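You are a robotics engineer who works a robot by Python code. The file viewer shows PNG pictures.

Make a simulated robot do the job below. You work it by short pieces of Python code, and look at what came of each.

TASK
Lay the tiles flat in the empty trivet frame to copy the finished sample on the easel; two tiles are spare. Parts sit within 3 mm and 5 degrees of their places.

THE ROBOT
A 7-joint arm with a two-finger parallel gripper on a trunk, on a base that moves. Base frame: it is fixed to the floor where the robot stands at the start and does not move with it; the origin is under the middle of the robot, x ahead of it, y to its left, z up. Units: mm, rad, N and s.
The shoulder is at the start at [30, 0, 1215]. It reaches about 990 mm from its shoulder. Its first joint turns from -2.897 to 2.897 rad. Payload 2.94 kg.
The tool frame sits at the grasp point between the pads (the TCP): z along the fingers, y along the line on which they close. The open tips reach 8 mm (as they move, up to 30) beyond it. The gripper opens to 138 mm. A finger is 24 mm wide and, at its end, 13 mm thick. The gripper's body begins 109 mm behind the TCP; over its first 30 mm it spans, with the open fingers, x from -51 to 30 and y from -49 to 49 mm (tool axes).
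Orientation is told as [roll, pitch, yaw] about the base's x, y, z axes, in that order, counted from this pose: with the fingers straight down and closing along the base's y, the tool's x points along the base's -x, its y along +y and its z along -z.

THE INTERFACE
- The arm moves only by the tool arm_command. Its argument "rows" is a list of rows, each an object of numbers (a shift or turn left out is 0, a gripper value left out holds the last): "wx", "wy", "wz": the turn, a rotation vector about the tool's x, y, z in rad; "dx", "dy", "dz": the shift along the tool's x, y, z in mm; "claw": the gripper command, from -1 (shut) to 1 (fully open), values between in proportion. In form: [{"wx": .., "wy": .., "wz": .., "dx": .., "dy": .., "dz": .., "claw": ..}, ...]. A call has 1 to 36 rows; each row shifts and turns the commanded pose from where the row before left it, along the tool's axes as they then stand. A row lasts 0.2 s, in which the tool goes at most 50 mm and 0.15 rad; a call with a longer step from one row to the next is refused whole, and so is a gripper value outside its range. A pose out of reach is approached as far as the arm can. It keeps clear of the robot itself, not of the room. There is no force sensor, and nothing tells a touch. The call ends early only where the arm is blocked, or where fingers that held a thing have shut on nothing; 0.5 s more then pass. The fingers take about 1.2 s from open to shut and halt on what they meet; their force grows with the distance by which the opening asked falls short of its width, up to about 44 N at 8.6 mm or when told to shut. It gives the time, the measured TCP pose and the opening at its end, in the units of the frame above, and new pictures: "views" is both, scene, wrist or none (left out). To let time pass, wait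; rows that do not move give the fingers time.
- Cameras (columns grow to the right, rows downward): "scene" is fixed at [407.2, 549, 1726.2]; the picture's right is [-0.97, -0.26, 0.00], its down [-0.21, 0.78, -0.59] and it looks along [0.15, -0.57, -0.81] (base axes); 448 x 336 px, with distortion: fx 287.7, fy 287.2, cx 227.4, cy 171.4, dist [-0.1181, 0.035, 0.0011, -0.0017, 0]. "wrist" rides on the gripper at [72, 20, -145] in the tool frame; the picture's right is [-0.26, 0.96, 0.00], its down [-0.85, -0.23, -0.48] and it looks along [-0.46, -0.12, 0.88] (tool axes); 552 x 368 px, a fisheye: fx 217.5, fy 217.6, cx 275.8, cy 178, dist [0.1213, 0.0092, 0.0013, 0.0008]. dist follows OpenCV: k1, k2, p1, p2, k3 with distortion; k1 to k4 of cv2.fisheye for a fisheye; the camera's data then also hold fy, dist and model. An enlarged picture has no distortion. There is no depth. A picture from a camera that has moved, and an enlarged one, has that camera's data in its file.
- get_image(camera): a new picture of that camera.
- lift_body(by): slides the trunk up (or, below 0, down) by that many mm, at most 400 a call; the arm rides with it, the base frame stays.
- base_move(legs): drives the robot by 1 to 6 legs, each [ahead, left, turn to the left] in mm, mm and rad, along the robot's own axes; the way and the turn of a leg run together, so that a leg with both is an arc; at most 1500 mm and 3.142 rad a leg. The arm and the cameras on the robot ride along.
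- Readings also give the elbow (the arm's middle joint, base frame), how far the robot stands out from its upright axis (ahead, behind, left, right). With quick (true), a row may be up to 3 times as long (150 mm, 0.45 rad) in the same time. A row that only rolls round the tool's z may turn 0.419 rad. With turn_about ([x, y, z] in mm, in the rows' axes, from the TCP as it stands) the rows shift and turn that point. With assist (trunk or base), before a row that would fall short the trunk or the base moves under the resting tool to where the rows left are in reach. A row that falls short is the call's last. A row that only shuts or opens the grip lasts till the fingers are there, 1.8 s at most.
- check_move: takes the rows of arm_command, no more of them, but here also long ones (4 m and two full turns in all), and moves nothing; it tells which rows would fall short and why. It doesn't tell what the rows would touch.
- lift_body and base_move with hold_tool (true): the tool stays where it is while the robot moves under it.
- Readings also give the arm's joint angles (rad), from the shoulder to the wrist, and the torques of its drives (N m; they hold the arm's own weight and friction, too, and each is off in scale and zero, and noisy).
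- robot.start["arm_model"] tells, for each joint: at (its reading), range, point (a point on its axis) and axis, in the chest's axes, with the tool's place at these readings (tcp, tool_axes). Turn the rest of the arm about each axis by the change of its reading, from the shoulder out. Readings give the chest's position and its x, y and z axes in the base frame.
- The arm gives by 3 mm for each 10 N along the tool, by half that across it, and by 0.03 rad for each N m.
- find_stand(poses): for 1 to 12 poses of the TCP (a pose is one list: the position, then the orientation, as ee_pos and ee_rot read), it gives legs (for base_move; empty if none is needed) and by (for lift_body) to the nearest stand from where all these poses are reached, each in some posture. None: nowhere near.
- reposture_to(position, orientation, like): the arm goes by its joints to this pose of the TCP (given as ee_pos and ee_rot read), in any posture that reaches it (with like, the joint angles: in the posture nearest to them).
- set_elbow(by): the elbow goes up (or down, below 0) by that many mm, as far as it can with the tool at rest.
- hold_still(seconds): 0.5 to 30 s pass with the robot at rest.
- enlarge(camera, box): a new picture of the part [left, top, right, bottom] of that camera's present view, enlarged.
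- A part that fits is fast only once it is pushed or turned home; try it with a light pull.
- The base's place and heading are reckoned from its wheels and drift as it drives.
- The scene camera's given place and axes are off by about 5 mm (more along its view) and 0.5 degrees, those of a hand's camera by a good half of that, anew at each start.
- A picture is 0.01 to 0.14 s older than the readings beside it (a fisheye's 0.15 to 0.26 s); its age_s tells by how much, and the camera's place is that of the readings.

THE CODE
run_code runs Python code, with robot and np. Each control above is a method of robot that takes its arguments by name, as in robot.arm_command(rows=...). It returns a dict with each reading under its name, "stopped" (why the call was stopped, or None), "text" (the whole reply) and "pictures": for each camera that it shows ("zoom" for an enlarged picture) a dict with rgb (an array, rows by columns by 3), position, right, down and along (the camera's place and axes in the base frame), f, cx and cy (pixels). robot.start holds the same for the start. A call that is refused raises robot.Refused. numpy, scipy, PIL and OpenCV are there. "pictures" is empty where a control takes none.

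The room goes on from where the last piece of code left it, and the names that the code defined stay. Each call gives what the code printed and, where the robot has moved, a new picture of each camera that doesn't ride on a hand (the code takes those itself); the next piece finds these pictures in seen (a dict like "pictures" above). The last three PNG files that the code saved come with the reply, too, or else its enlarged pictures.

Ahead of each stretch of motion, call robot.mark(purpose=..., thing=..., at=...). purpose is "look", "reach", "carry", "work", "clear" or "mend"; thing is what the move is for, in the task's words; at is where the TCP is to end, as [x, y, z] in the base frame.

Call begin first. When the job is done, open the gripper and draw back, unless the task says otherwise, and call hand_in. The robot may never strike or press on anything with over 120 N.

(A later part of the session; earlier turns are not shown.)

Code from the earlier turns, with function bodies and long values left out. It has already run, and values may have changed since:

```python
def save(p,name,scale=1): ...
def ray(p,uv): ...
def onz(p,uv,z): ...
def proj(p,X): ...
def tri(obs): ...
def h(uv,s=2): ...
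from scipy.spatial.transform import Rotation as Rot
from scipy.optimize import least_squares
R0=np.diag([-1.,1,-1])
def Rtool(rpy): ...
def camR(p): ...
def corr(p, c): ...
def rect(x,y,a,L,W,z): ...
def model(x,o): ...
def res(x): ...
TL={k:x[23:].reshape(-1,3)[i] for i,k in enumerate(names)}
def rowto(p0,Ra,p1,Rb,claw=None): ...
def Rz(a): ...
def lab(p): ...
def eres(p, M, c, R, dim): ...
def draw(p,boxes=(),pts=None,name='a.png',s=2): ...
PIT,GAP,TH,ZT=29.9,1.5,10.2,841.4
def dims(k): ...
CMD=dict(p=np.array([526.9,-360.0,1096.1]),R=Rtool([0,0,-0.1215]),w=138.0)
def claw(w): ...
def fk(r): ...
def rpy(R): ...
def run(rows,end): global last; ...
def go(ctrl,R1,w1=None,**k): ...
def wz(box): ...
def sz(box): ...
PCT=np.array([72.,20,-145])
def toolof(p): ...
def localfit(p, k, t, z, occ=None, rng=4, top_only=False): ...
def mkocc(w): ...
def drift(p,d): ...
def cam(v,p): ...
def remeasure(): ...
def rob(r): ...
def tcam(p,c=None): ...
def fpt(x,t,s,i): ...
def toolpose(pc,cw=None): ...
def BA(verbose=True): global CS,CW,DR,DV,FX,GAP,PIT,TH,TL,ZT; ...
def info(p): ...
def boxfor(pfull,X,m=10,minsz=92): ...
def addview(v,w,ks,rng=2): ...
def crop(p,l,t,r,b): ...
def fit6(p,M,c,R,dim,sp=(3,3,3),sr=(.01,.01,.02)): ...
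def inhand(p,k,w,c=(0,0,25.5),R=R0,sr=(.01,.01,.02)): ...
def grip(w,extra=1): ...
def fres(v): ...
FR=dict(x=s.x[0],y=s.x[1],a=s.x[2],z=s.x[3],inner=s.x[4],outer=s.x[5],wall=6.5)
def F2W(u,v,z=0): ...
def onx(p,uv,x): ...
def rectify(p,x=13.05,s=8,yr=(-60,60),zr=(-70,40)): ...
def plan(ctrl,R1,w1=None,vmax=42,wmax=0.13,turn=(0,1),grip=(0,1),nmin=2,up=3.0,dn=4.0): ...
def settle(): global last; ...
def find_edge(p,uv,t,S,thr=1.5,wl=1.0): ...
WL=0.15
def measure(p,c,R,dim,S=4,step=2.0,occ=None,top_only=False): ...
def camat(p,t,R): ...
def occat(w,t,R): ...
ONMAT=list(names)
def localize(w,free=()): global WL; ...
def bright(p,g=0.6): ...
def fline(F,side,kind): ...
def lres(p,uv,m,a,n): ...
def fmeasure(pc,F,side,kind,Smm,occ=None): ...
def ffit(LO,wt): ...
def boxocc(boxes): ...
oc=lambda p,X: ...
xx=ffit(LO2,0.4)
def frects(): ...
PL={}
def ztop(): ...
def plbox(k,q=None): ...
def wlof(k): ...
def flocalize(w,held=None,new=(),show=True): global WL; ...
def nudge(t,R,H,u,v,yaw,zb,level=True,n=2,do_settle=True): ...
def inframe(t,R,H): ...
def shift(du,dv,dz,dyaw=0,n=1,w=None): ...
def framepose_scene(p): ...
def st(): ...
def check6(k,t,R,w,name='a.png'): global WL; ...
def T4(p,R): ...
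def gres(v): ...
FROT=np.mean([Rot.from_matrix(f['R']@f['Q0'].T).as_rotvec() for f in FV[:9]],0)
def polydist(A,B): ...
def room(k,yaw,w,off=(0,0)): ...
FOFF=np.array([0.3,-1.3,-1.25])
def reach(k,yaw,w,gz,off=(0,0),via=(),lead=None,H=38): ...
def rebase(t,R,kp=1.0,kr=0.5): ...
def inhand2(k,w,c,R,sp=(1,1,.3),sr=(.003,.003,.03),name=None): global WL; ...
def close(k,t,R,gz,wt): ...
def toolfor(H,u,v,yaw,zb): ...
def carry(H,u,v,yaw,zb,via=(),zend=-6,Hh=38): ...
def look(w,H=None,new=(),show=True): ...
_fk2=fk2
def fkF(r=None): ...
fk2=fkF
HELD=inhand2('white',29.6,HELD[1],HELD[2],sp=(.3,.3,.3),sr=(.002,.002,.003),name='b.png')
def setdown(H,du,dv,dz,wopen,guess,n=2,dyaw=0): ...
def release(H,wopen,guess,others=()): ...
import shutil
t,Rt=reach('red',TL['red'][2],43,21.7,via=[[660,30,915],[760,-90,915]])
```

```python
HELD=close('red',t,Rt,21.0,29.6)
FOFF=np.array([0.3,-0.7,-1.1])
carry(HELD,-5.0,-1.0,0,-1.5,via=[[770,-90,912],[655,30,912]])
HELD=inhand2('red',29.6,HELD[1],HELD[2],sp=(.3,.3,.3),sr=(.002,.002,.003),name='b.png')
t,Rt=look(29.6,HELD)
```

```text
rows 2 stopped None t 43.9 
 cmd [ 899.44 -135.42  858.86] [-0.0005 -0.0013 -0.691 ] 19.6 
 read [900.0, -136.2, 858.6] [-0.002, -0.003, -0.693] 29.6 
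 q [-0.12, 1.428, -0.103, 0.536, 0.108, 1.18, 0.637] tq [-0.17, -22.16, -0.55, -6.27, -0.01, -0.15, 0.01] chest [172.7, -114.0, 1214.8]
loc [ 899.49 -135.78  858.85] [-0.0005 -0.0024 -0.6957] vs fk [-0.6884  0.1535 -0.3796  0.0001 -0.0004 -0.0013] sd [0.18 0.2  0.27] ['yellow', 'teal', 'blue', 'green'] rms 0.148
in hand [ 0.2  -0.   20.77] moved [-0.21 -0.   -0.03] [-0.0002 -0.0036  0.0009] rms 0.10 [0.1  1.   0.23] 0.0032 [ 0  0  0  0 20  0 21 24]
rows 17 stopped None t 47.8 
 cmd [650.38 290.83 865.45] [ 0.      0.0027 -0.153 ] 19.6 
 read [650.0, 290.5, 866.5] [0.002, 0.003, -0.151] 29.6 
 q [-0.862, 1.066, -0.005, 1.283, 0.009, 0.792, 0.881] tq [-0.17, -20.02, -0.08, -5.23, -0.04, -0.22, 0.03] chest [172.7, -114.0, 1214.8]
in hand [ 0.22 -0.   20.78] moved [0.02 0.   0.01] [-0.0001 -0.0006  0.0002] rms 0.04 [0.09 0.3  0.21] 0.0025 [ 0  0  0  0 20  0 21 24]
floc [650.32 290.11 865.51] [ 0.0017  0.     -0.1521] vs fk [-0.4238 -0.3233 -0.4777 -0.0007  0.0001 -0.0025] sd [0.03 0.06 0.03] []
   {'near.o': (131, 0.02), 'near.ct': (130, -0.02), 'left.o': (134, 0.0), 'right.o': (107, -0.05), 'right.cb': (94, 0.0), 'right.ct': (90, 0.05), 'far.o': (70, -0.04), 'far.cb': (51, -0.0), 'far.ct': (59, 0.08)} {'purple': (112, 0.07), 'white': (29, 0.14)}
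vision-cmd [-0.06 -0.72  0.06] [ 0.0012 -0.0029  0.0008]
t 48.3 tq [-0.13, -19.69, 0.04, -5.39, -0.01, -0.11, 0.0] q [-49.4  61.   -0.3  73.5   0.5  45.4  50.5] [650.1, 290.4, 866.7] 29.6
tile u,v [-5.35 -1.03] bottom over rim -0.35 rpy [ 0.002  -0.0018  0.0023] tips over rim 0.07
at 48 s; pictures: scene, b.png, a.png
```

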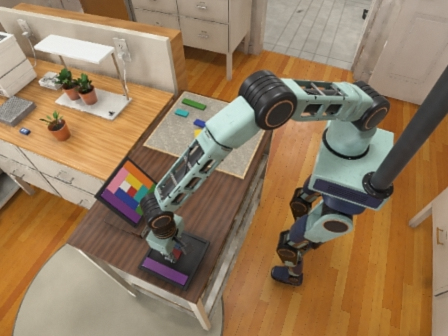

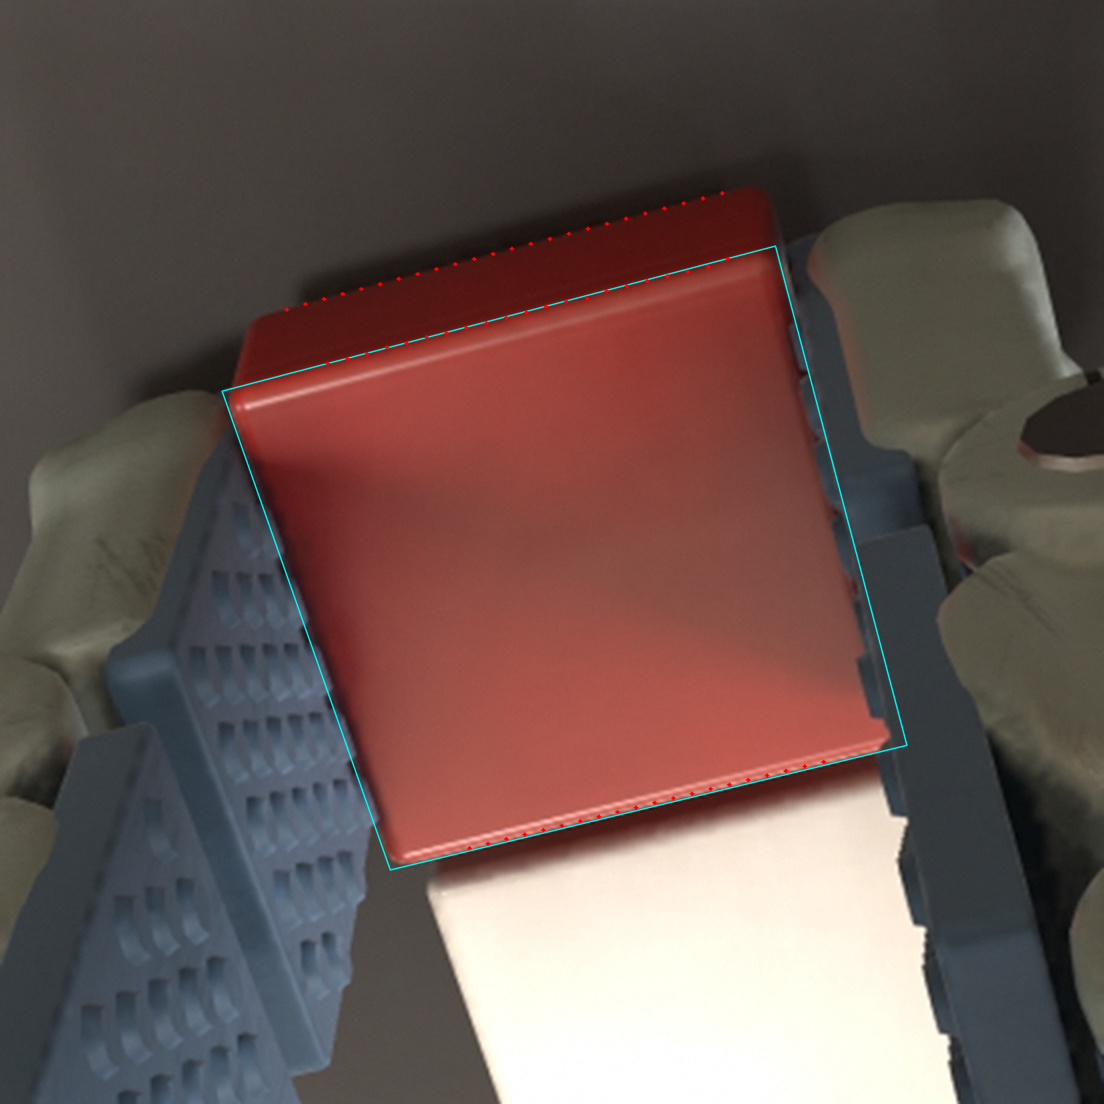

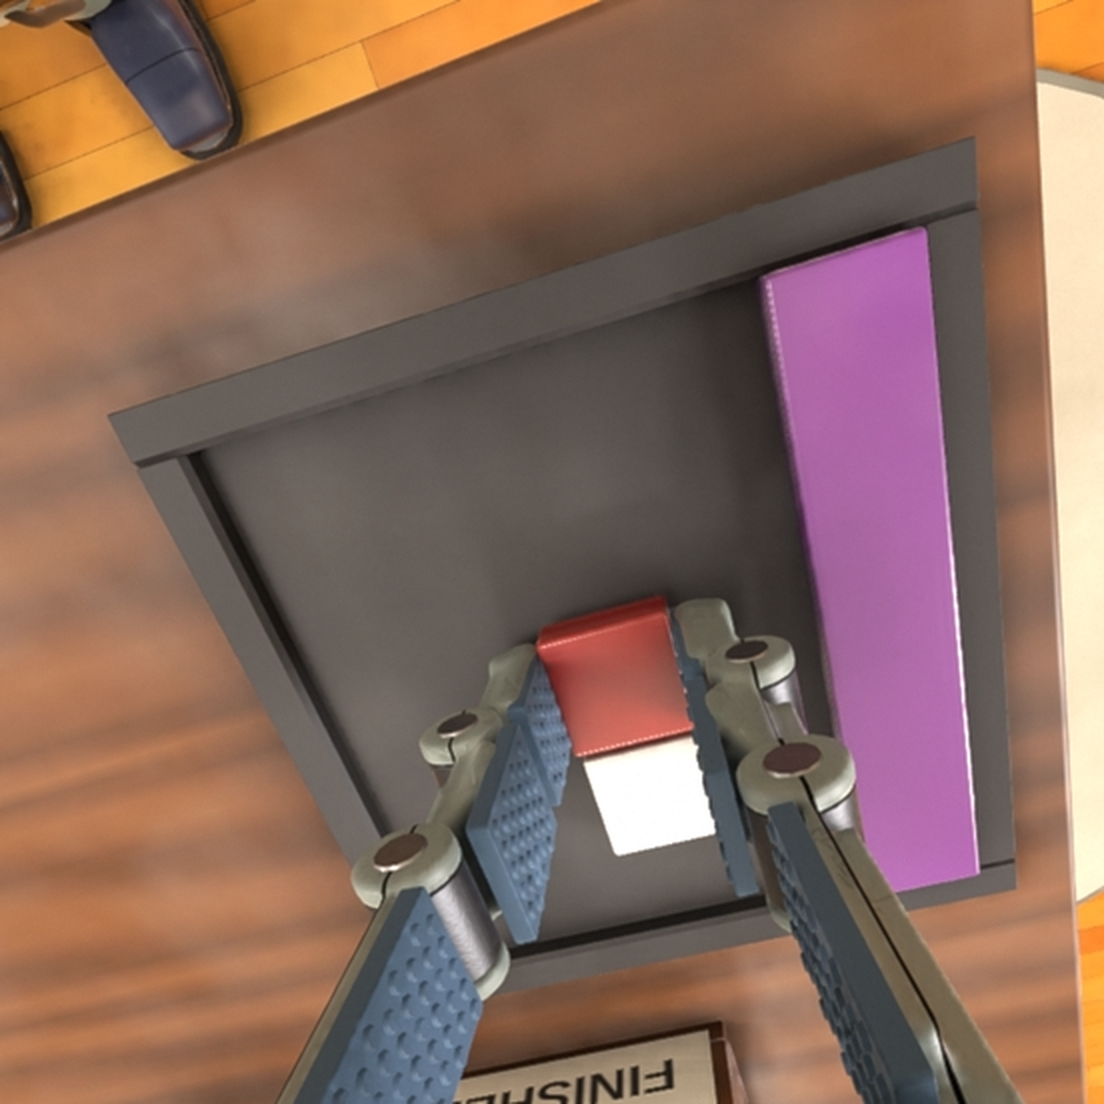

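```python
def tipz(w): return 31.6+np.sqrt(66**2-(w/2-20.5)**2)-66
def mkocc(w):
    dz=tipz(w)-31.35
    def occ(p,X):
        t,R=toolof(p);Xt=(X-t)@R;o=np.zeros(len(X),bool)
        for z in np.linspace(-109,31+dz,48):
            a=(z-PCT[2])/(Xt[:,2]-PCT[2]);Q=PCT+(Xt-PCT)*a[:,None]
            yi=w/2 if z>-42+dz else w/2+(26-w/2)*(-42+dz-z)/(67+dz)
            o|=(a<=1.03)&(abs(Q[:,0])<15)&(abs(Q[:,1])>yi-2.5)&(abs(Q[:,1])<yi+(17 if z>5+dz else 26))
            if z==-109: o|=(Q[:,0]<23)&(abs(Q[:,1])<50)
        return o
    return occ
t,Rt=setdown(HELD,4.0,0.1,-5.4,43,[-1.4,-0.9,0]);shutil.copy('a.png','c.png')
t,Rt=reach('yellow',TL['yellow'][2]+np.pi/2,70,21.6,off=(1,0.7),via=[[670,60,912]])
```

```text
rows 2 stopped None t 49.0 
 cmd [654.35 290.31 860.05] [ 0.      0.0027 -0.153 ] 19.6 
 read [654.4, 289.7, 859.5] [0.002, 0.003, -0.152] 29.6 
 q [-0.857, 1.084, -0.005, 1.262, 0.009, 0.796, 0.876] tq [-0.58, -19.02, -0.28, -5.39, -0.08, -0.12, 0.05] chest [172.5, -114.0, 1214.9]
rows 2 stopped None t 49.7 
 cmd [654.35 290.31 860.05] [ 0.      0.0027 -0.153 ] 43 
 read [654.4, 289.5, 859.1] [0.002, 0.003, -0.152] 43.4 
 q [-0.857, 1.084, -0.005, 1.262, 0.009, 0.794, 0.876] tq [-0.13, -19.79, 0.14, -5.34, -0.01, -0.12, 0.0] chest [172.7, -114.0, 1214.8]
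floc [654.97 289.42 859.56] [ 0.0017  0.0005 -0.1523] vs fk [-0.1976 -0.7535 -0.5185 -0.0006  0.0006 -0.0028] sd [0.03 0.05 0.03] [0.134 0.147 0.013]
   {'near.o': (130, 0.02), 'near.ct': (125, -0.01), 'left.o': (129, -0.0), 'right.o': (99, -0.05), 'right.cb': (85, -0.0), 'right.ct': (86, 0.04), 'far.o': (83, -0.03), 'far.cb': (75, 0.01), 'far.ct': (77, 0.09)} {'purple': (110, 0.08), 'white': (46, 0.19), 'red': (63, 0.1)}
vision-cmd [ 0.62 -0.9  -0.49] [ 0.0014 -0.0024  0.0007]
t 49.7 tq [-0.13, -19.79, 0.14, -5.34, -0.01, -0.12, 0.0] q [-49.1  62.1  -0.3  72.3   0.5  45.5  50.2] [654.4, 289.5, 859.1] 43.4
{'purple': array([-0.48 , 60.613, -0.001]), 'white': array([28.337, -0.75 , -0.001]), 'red': array([-0.859, -0.602, -0.   ])}
rows 16 stopped None t 53.4 
 cmd [ 742.91 -217.85  859.64] [0.    0.    0.339] 70 
 read [743.3, -218.6, 860.9] [0.003, 0.005, 0.338] 70.0 
 q [0.157, 0.969, 0.133, 1.538, -0.18, 0.651, -0.396] tq [-0.08, -18.48, 1.32, -4.45, -0.08, -0.2, 0.01] chest [172.7, -113.9, 1214.8]
loc [ 742.68 -217.76  860.09] [0.003  0.0044 0.3365] vs fk [ 0.0649 -0.2216  0.2745 -0.0003 -0.     -0.0004] sd [0.04 0.05 0.09] ['yellow', 'teal', 'brown', 'blue', 'grey', 'green'] rms 0.12
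vision-cmd [-0.23  0.09  0.45] tile in tool [ 0.71 -0.93 22.05]
at 54 s; pictures: scene, c.png, a.png
```

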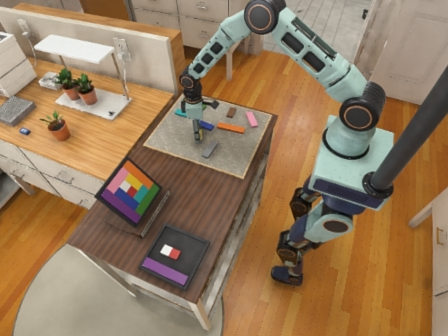

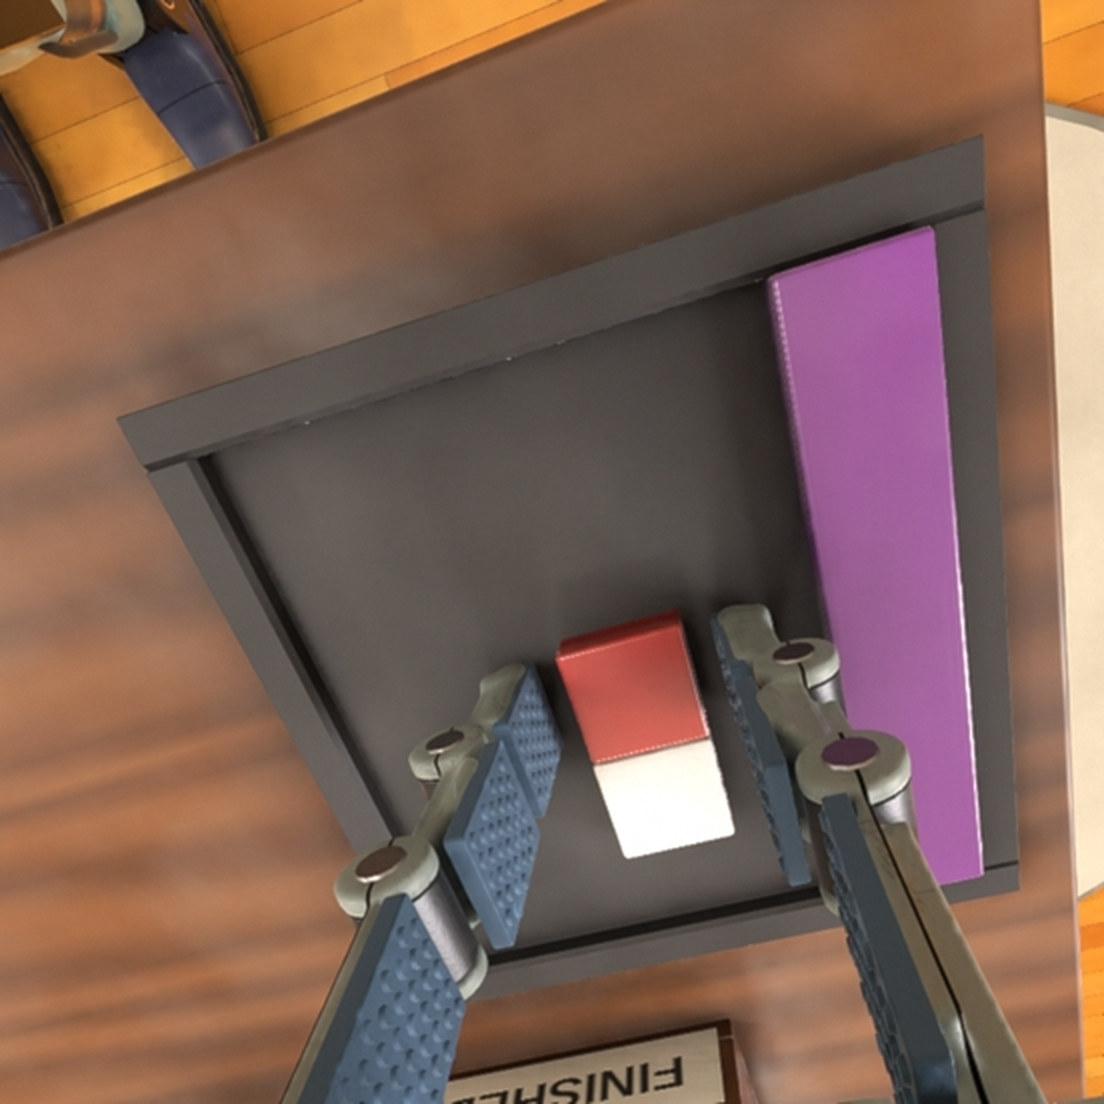

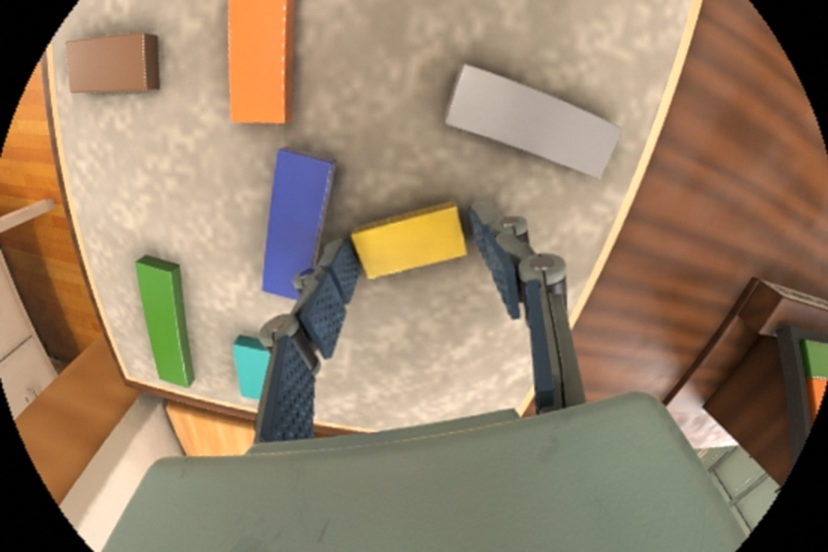

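```python
def scenefit(name='c.png',update=False):
    global WL
    p=drift(cam('s',sz([137,222,213,291])),xx[12:15]);out={}
    for k in PL:
        q=PL[k].copy();WL=wlof(k)
        for S in(2.0,1.2):
            c,Q,d=plbox(k,q);o3=boxocc([(lambda b:(b[0]-[0,0,1.5],b[1],[b[2][0]-3,b[2][1]-3,9]))(plbox(j)) for j in PL if j!=k])
            M=measure(p,c,Q,d,S=S*1.4,step=1.5,occ=o3,top_only=True)
            q=least_squares(lambda v:np.r_[rob(eres(p,M,*plbox(k,v))/0.15),(v-PL[k])/[2,2,.05]],q,x_scale='jac').x
        out[k]=q
    WL=0.15;print('scene',{k:v.round(3).tolist() for k,v in out.items()});print(framepose_scene(p if False else sz([137,222,213,291])))
    if update: PL.update(out)
    save(p,name,3);return out
scenefit()
def capcheck(w,name='b.png'):
    wf=robot.get_image(camera='wrist')['pictures']['wrist'];a,B=toolof(wf)
    P=np.array([[13.05,s_*(w/2+13.85),tipz(w)-38.0] for s_ in(1,-1)]+[[12.2,s_*(w/2+6.5),tipz(w)] for s_ in(1,-1)])
    p=tcam(wz(boxfor(wf,P@B.T+a,m=20)));draw(p,[],proj(p,P),name)
capcheck(70)
```

```text
scene {'purple': [-0.423, 60.532, -0.005], 'white': [29.263, -0.778, 0.004], 'red': [-0.613, -1.157, 0.005]}
{'right': (97, array([-0.01,  0.02,  0.05])), 'near': (97, array([-0.08, -0.06, -0.01])), 'far': (97, array([0.03, 0.04, 0.08])), 'left': (96, array([0.  , 0.05, 0.09]))}
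at 54 s; pictures: c.png, b.png
```

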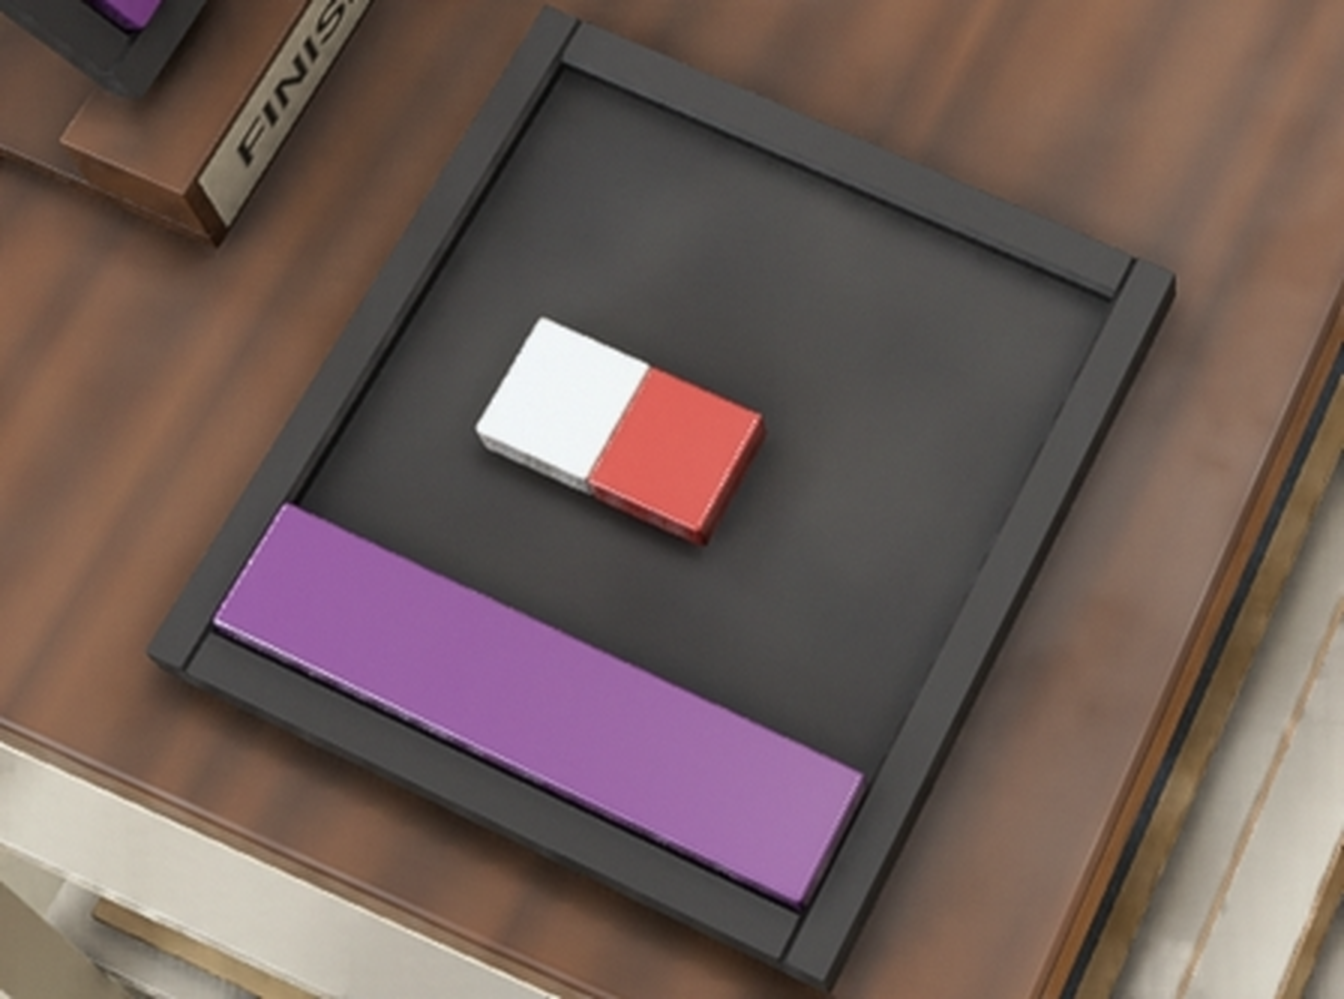

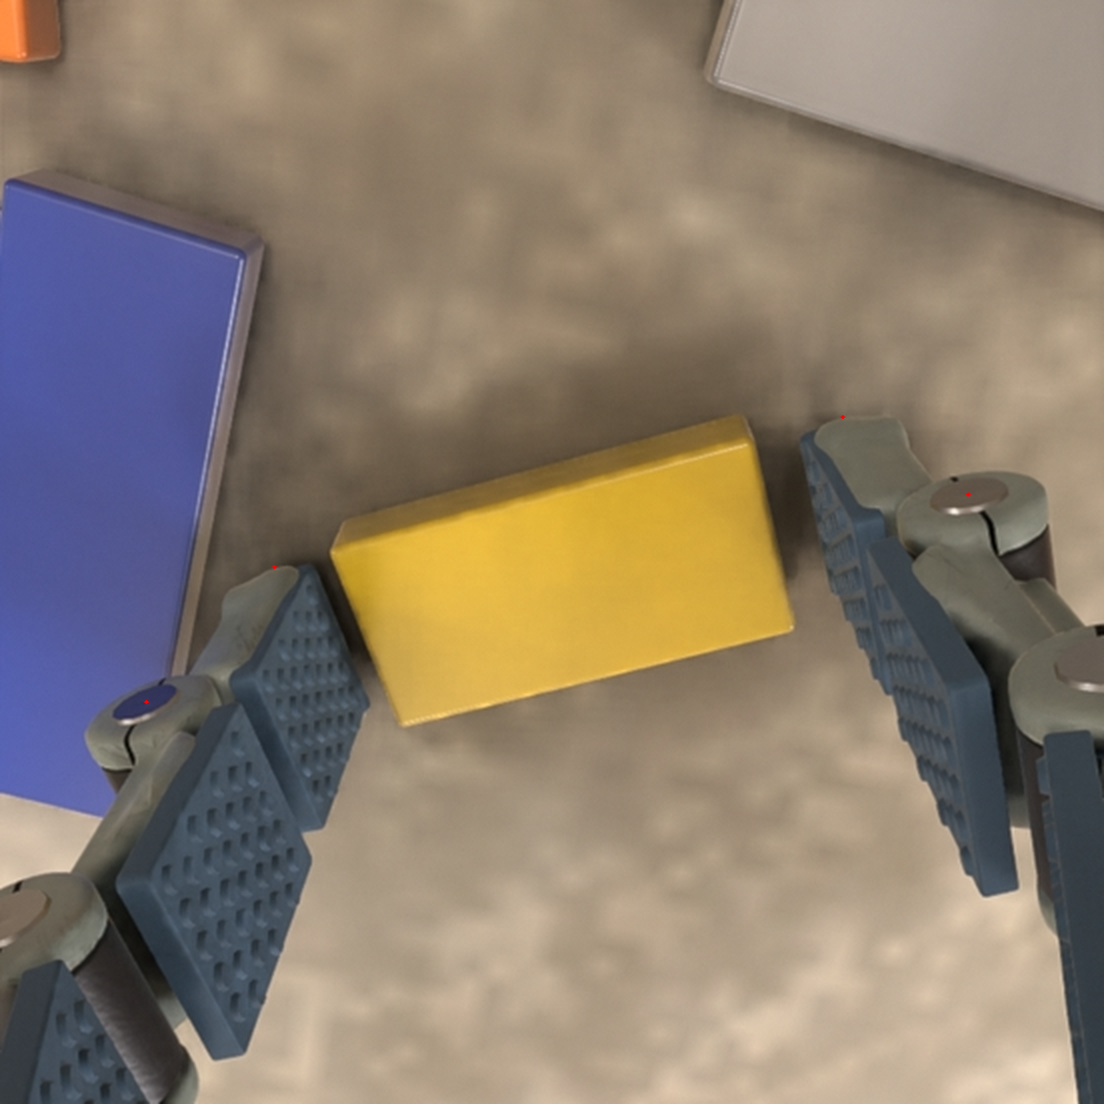

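```python
PL['white']=np.array([28.9,-0.75,0]);PL['red']=np.array([-0.75,-0.8,0])
HELD=close('yellow',t,Rt,21.3,59.6)
FOFF=np.array([0.35,-0.7,-0.8])
carry(HELD,14.2,-34.5,0,-1.5,via=[[675,40,912]])
HELD=inhand2('yellow',59.6,HELD[1],HELD[2],sp=(.3,.3,.3),sr=(.002,.002,.003),name='b.png')
t,Rt=look(59.6,HELD)
```

```text
rows 3 stopped None t 54.9 
 cmd [ 742.68 -217.76  859.34] [0.0015 0.0022 0.3378] 49.6 
 read [743.6, -217.6, 858.0] [0.003, 0.005, 0.338] 59.3 
 q [0.157, 0.97, 0.133, 1.538, -0.18, 0.649, -0.396] tq [-0.28, -17.89, 1.86, -4.61, 0.01, -0.09, 0.01] chest [172.7, -114.0, 1214.8]
loc [ 742.6  -217.81  859.27] [0.0032 0.0035 0.3366] vs fk [-0.7937 -0.1822  0.0016  0.0001  0.0009 -0.0001] sd [0.05 0.06 0.1 ] ['teal', 'brown', 'blue', 'grey', 'green'] rms 0.122
in hand [ 0.68  0.   20.94] moved [ 0.04  0.   -0.28] [ 0.0066 -0.0006  0.0029] rms 0.05 [1.   0.07 0.18] 0.0015 [52  0 51 54]
rows 15 stopped None t 58.3 
 cmd [664.11 255.66 865.31] [0.0053 0.0096 1.4158] 49.6 
 read [665.4, 256.0, 865.2] [0.004, 0.005, 1.411] 59.3 
 q [-0.588, 1.075, 0.347, 1.333, -0.424, 0.813, -0.471] tq [0.09, -19.63, 3.96, -4.71, -0.1, -0.12, 0.04] chest [172.8, -113.9, 1214.8]
in hand [ 0.86  0.   20.58] moved [ 0.18  0.   -0.36] [ 0.0026  0.0004 -0.0006] rms 0.06 [0.3  0.07 0.18] 0.0013 [52  0 51 54]
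floc [665.14 254.28 865.32] [0.0054 0.0048 1.4108] vs fk [ 0.8615 -1.3563  0.4427  0.0014 -0.0012 -0.0017] sd [0.06 0.03 0.04] []
   {'near.o': (110, -0.03), 'near.cb': (85, 0.01), 'near.ct': (89, 0.05), 'left.o': (98, 0.0), 'right.ct': (128, -0.03), 'far.o': (41, -0.03), 'far.cb': (35, 0.02), 'far.ct': (34, 0.05)} {'purple': (123, 0.13), 'white': (60, 0.11), 'red': (58, 0.07)}
vision-cmd [ 1.03 -1.37  0.01] [ 0.0048 -0.0007 -0.005 ]
t 58.8 tq [-0.31, -19.28, 4.03, -5.0, -0.06, -0.11, 0.02] q [-33.8  61.7  19.9  76.3 -24.3  46.7 -27. ] [665.5, 256.0, 865.2] 59.3
tile u,v [ 14.94 -35.12] bottom over rim -0.34 rpy [ 0.0079  0.002  -0.0042] tips over rim -0.12
at 59 s; pictures: scene, b.png, a.png
```

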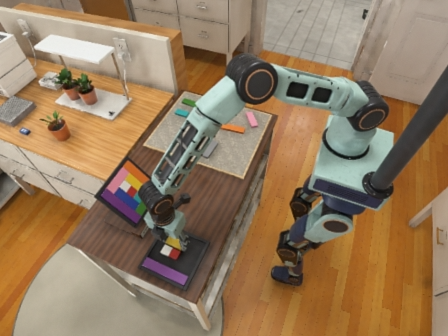

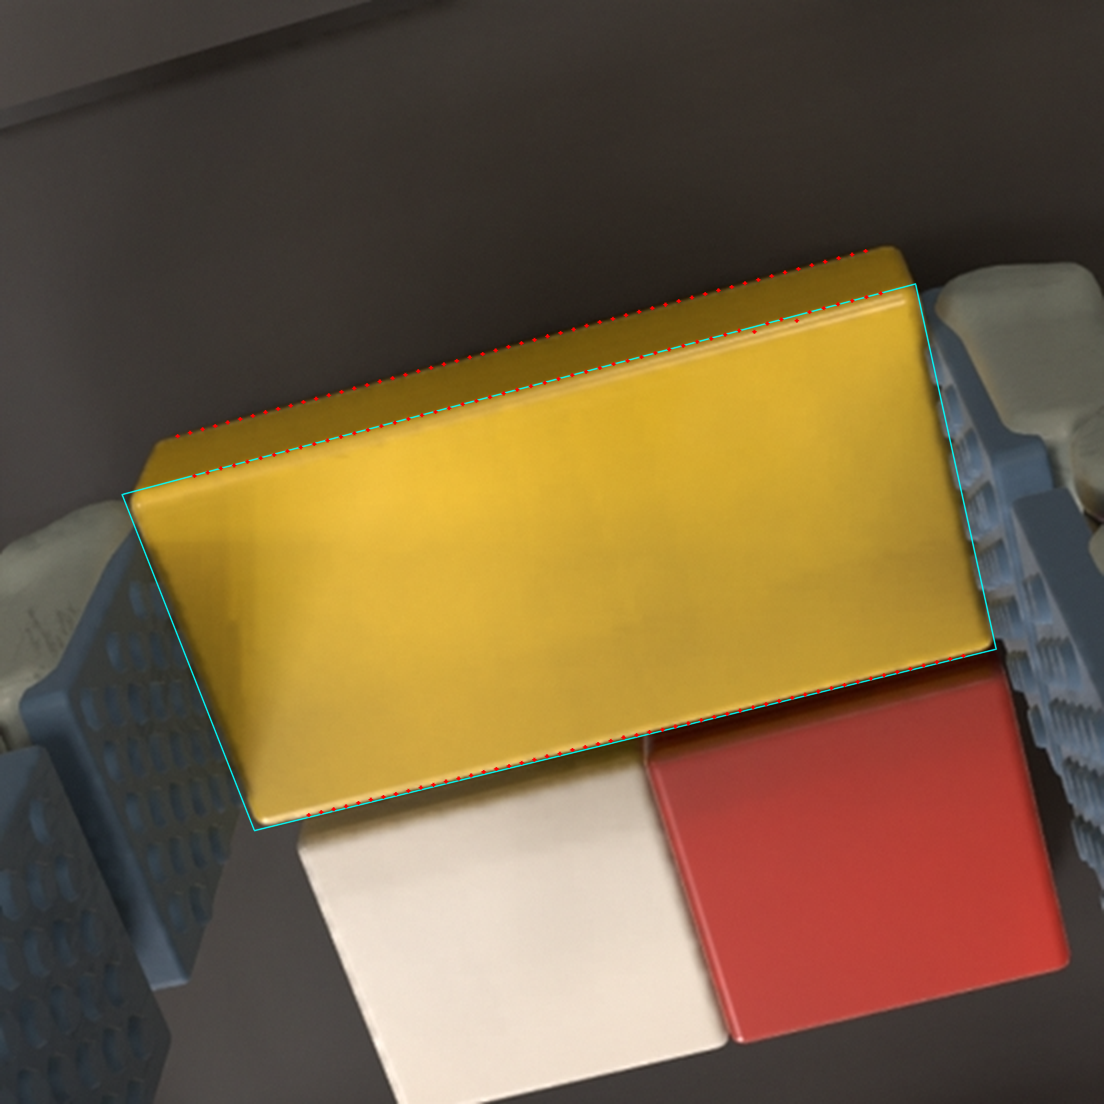

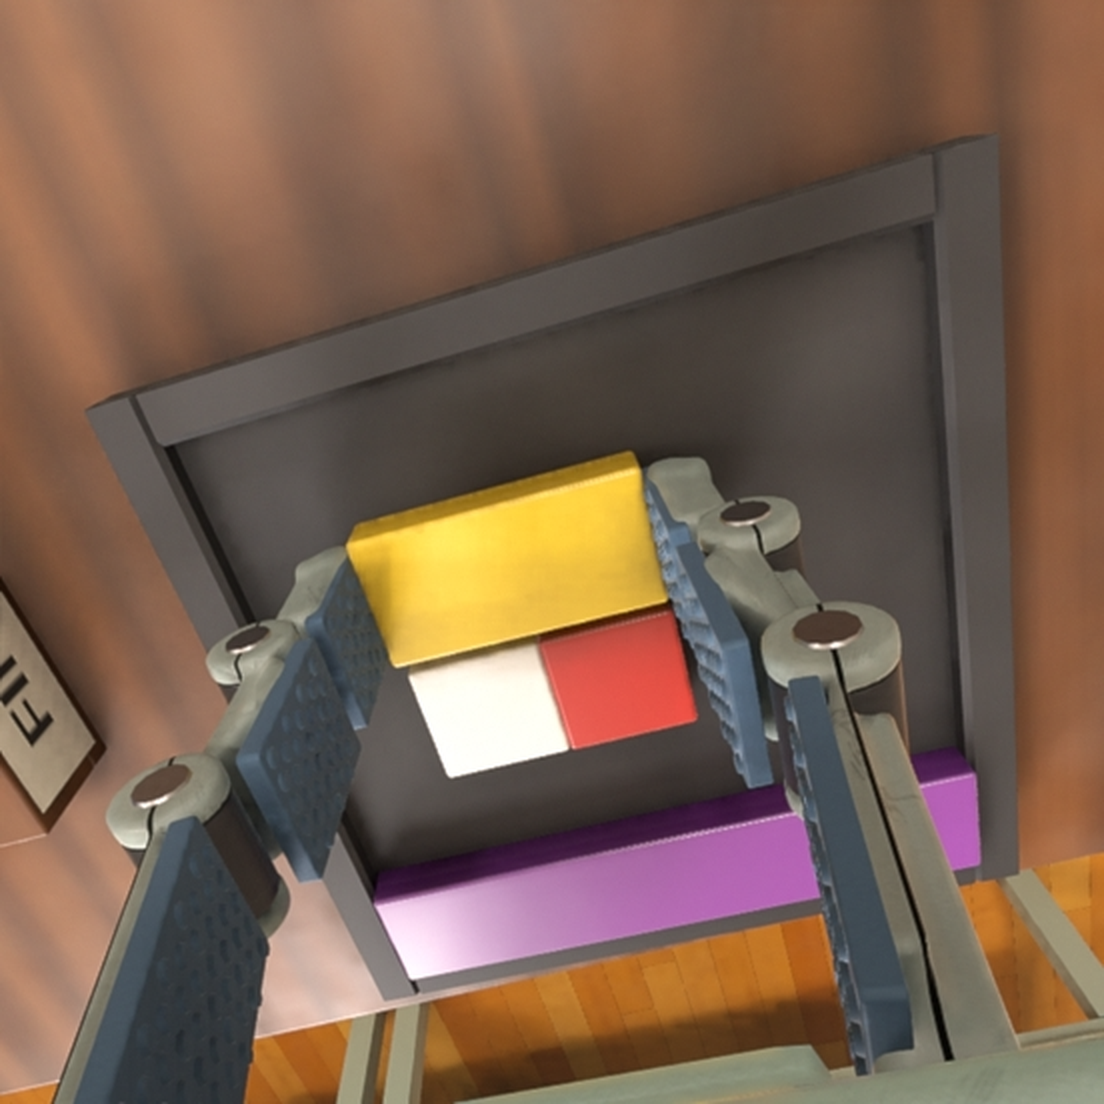

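```python
t,Rt=setdown(HELD,-0.4,3.8,-5.0,70,[14.3,-30.9,0],dyaw=0.001);shutil.copy('a.png','c.png')
t,Rt=reach('teal',TL['teal'][2]+np.pi/2,72,21.3,via=[[680,20,912]])
```

```text
rows 2 stopped None t 59.4 
 cmd [664.31 259.47 860.31] [0.0053 0.0096 1.4168] 49.6 
 read [665.3, 258.0, 862.0] [0.006, 0.007, 1.413] 59.3 
 q [-0.595, 1.091, 0.344, 1.316, -0.426, 0.815, -0.469] tq [-0.73, -18.95, 3.63, -4.54, -0.1, -0.36, 0.06] chest [172.5, -114.1, 1214.9]
rows 2 stopped None t 60.2 
 cmd [664.31 259.47 860.31] [0.0053 0.0096 1.4168] 70 
 read [665.4, 258.2, 861.7] [0.004, 0.007, 1.413] 70.4 
 q [-0.595, 1.091, 0.344, 1.318, -0.426, 0.813, -0.469] tq [-0.03, -19.24, 4.13, -5.07, -0.03, -0.04, -0.02] chest [172.7, -114.0, 1214.8]
floc [665.91 255.7  860.03] [0.0044 0.0052 1.4108] vs fk [ 0.154  -1.7733  0.1526  0.0013 -0.0005 -0.0006] sd [0.06 0.03 0.04] [0.587 0.162 0.009]
   {'near.o': (99, -0.03), 'near.cb': (70, 0.01), 'near.ct': (71, 0.05), 'right.ct': (106, -0.01), 'far.o': (64, -0.04), 'far.cb': (54, 0.02), 'far.ct': (55, 0.04), 'left.o': (37, 0.02)} {'purple': (54, 0.14), 'white': (44, 0.17), 'red': (48, 0.2), 'yellow': (39, 0.18)}
vision-cmd [ 1.61 -3.77 -0.28] [ 0.0043 -0.0016 -0.0059]
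t 60.2 tq [-0.03, -19.24, 4.13, -5.07, -0.03, -0.04, -0.02] q [-34.1  62.5  19.7  75.5 -24.4  46.6 -26.9] [665.4, 258.2, 861.7] 70.4
{'purple': array([-0.48 , 60.613, -0.001]), 'white': array([28.9 , -0.75,  0.  ]), 'red': array([-0.75, -0.8 ,  0.  ]), 'yellow': array([ 14.211, -31.102,  -0.033])}
rows 18 stopped None t 64.3 
 cmd [ 858.72 -331.55  859.34] [0.     0.     1.4338] 72 
 read [858.9, -333.2, 859.5] [-0.003, -0.006, 1.432] 70.4 
 q [0.325, 1.4, 0.408, 0.641, -0.436, 1.15, -1.616] tq [-0.59, -21.37, 3.11, -5.91, -0.03, -0.01, 0.01] chest [173.2, -112.4, 1214.4]
loc [ 858.47 -331.99  858.98] [-0.003  -0.0047  1.4311] vs fk [-0.0158  0.3879 -0.8108 -0.0005  0.0006  0.0004] sd [0.07 0.04 0.11] ['teal', 'blue', 'grey', 'green'] rms 0.102
vision-cmd [-0.24 -0.44 -0.36] tile in tool [-0.37 -0.12 20.94]
at 65 s; pictures: scene, c.png, a.png
```

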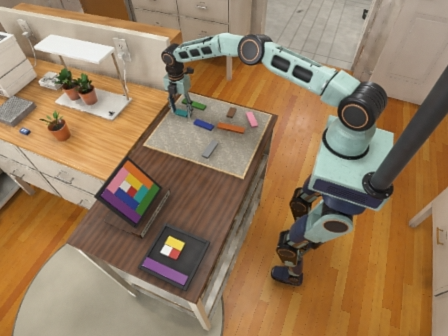

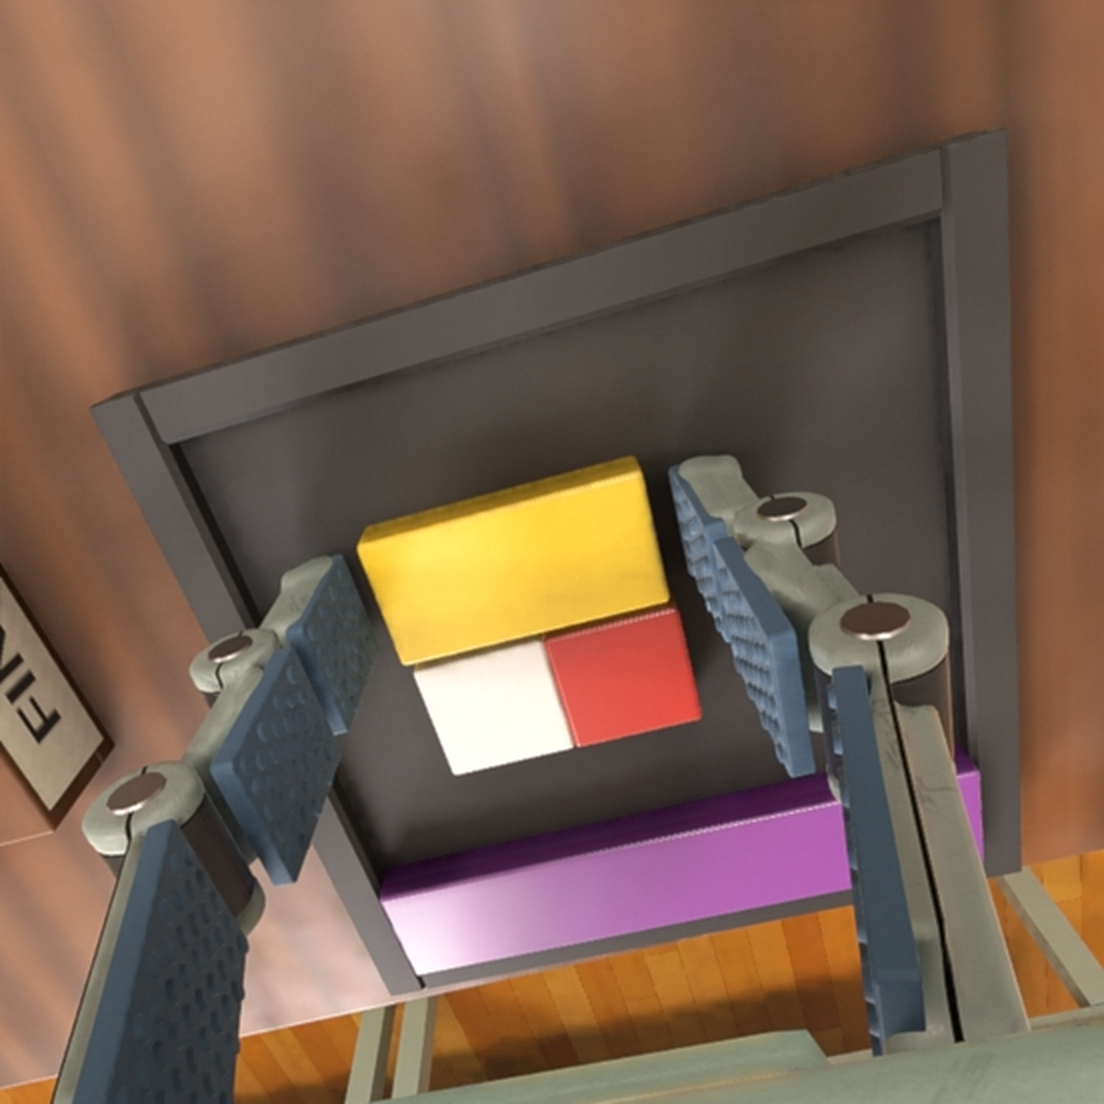

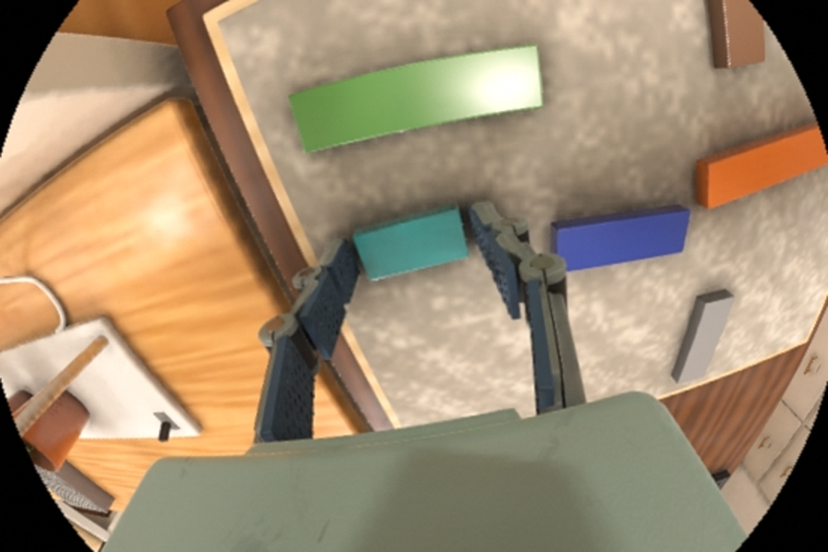

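```python
PL['yellow']=np.array([15.4,-33.5,0]);o=scenefit()
```

```text
scene {'purple': [-0.405, 60.547, -0.006], 'white': [29.264, -1.011, 0.005], 'red': [-0.599, -1.69, 0.004], 'yellow': [16.019, -32.065, -0.011]}
{'right': (97, array([-0.01,  0.03,  0.05])), 'near': (97, array([-0.08, -0.06, -0.01])), 'far': (97, array([0.02, 0.05, 0.07])), 'left': (95, array([0.01, 0.05, 0.09]))}
at 65 s; pictures: c.png
```

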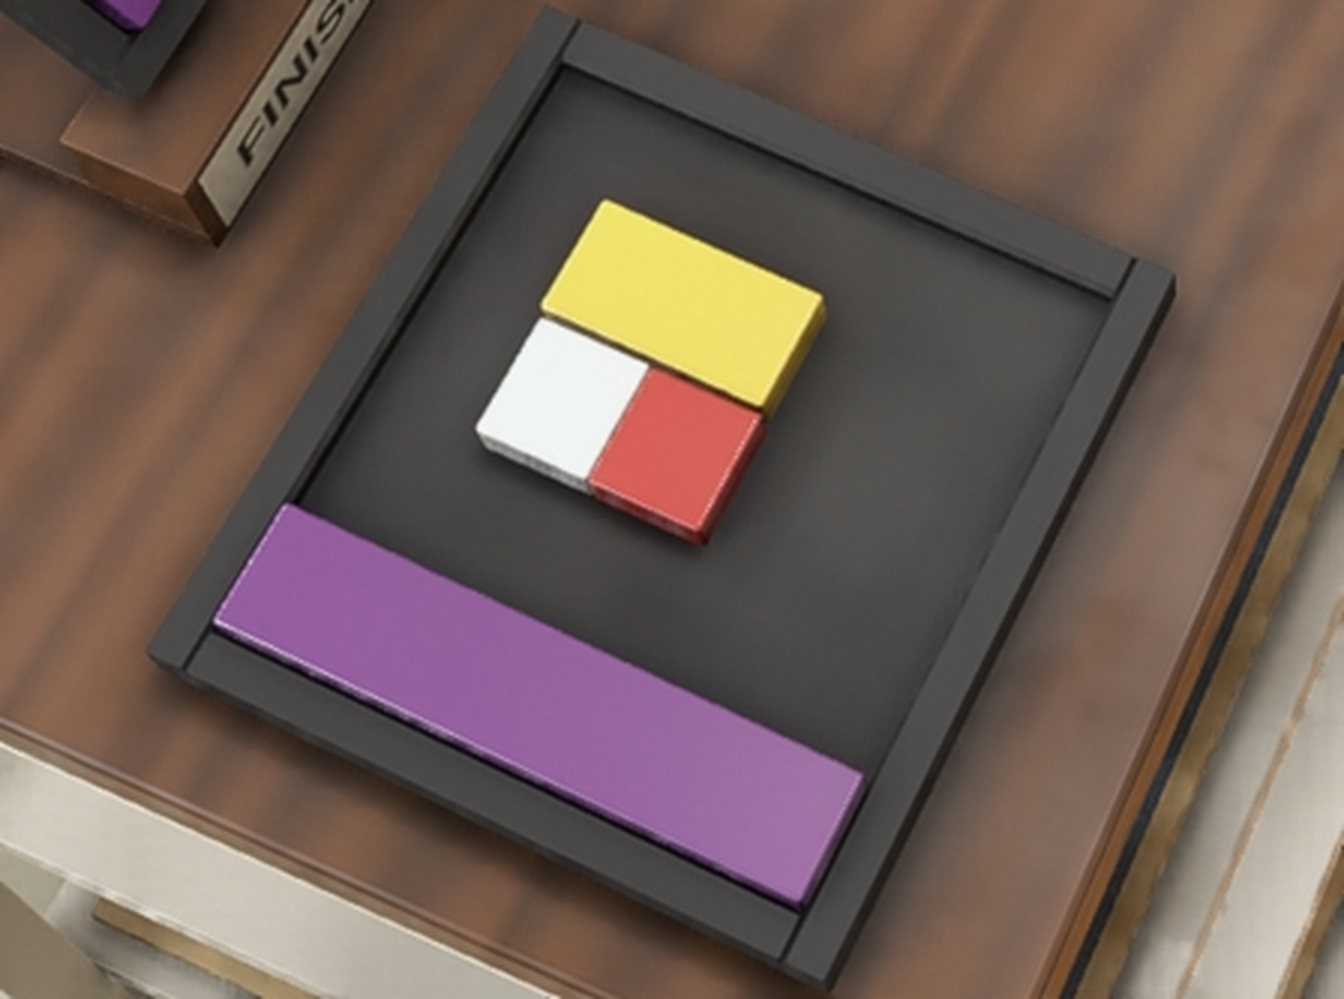

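```python
PL['yellow']=np.array([15.8,-32.7,-0.005])
def close(k,t,R,gz,wt):
    rebase(t,R,kp=0.7);dz=ZT+gz-t[2];rows=[]
    if abs(dz)>0.6:
        rows,end,_=plan([CMD['p']+[0,0,dz]],CMD['R'],nmin=1);CMD.update(end)
    run(rows+[dict(claw=claw(wt-10)),dict(claw=claw(wt-10),dz=0.0)],dict(w=wt-10))
    t,R=localize(wt,free=(k,));ONMAT.remove(k)
    c=R.T@(np.r_[TL[k][:2],ZT]-t);print('tile in tool',c.round(2));c[1]=0;Q=R.T@Rz(TL[k][2])
    return inhand2(k,wt,c,Q,sp=(.5,.5,.05),sr=(.0005,.0005,.005),name='b.png')
def recheck(H,w): return inhand2(H[0],w,H[1],H[2],sp=(.5,.5,.05),sr=(.0005,.0005,.005),name='b.png')
HELD=close('teal',t,Rt,21.2,59.6)
FOFF=np.array([0.5,-0.9,-0.4])
carry(HELD,-34.0,-16.0,-np.pi/2,-2,via=[[760,-150,912],[645,30,912]])
HELD=recheck(HELD,59.6)
t,Rt=look(59.6,HELD,new=('yellow',));print(PL)
```

```text
rows 2 stopped None t 65.7 
 cmd [ 858.55 -331.86  859.09] [-0.0015 -0.0024  1.4324] 49.6 
 read [859.0, -332.9, 859.5] [-0.003, -0.006, 1.432] 59.4 
 q [0.325, 1.4, 0.408, 0.641, -0.436, 1.15, -1.616] tq [-0.18, -21.49, 3.21, -5.81, -0.07, -0.05, 0.02] chest [173.2, -112.4, 1214.4]
loc [ 858.48 -331.95  859.37] [-0.0047 -0.0049  1.4308] vs fk [-0.5334  0.8727 -0.9507  0.      0.0004  0.0008] sd [0.09 0.05 0.14] ['blue', 'grey', 'green'] rms 0.102
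tile in tool [-0.33 -0.08 21.33]
in hand [-0.4  -0.   21.31] moved [-0.08 -0.   -0.02] [ 0.0001 -0.     -0.0022] rms 0.09 [0.5  0.03 0.05] 0.0014 [52  0 51 52]
rows 19 stopped None t 70.0 
 cmd [618.5  280.9  864.79] [-0.0042 -0.0033 -0.1548] 49.6 
 read [620.4, 280.9, 864.1] [-0.004, -0.004, -0.152] 59.4 
 q [-0.883, 1.004, 0.0, 1.428, -0.01, 0.71, 0.922] tq [-0.27, -18.78, -0.08, -4.93, -0.07, -0.16, 0.02] chest [173.2, -112.3, 1214.6]
in hand [-0.28 -0.   21.28] moved [ 0.12 -0.   -0.03] [ 0.0002 -0.      0.0021] rms 0.05 [0.5  0.03 0.05] 0.0013 [52  0 51 52]
floc [620.15 279.84 862.76] [-0.0051 -0.005  -0.1526] vs fk [-0.5477  1.0966 -0.0855  0.0003 -0.0006 -0.0004] sd [0.03 0.05 0.04] [0.165 0.127 0.007]
   {'near.ct': (127, -0.0), 'left.o': (112, 0.01), 'right.o': (42, -0.04), 'right.cb': (71, 0.01), 'right.ct': (52, 0.03), 'far.o': (106, -0.04), 'far.cb': (113, -0.03), 'far.ct': (112, 0.06)} {'purple': (72, 0.05), 'white': (64, 0.09), 'red': (60, 0.22), 'yellow': (97, 0.15)}
vision-cmd [ 1.64 -1.06 -2.03] [-0.0011 -0.0016  0.0023]
t 70.5 tq [-0.16, -19.18, 0.0, -5.13, -0.03, -0.1, -0.01] q [-50.6  57.6   0.   81.8  -0.6  40.7  52.8] [620.5, 280.9, 863.9] 59.4
tile u,v [-32.96 -15.99] bottom over rim -3.61 rpy [ 0.0004 -0.0005 -1.5651] tips over rim -2.69
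{'purple': array([-0.4804, 60.6126, -0.0007]), 'white': array([28.9 , -0.75,  0.  ]), 'red': array([-0.75, -0.8 ,  0.  ]), 'yellow': array([ 15.7526, -31.9645,   0.0083])}
at 70 s; pictures: scene, b.png, a.png
```

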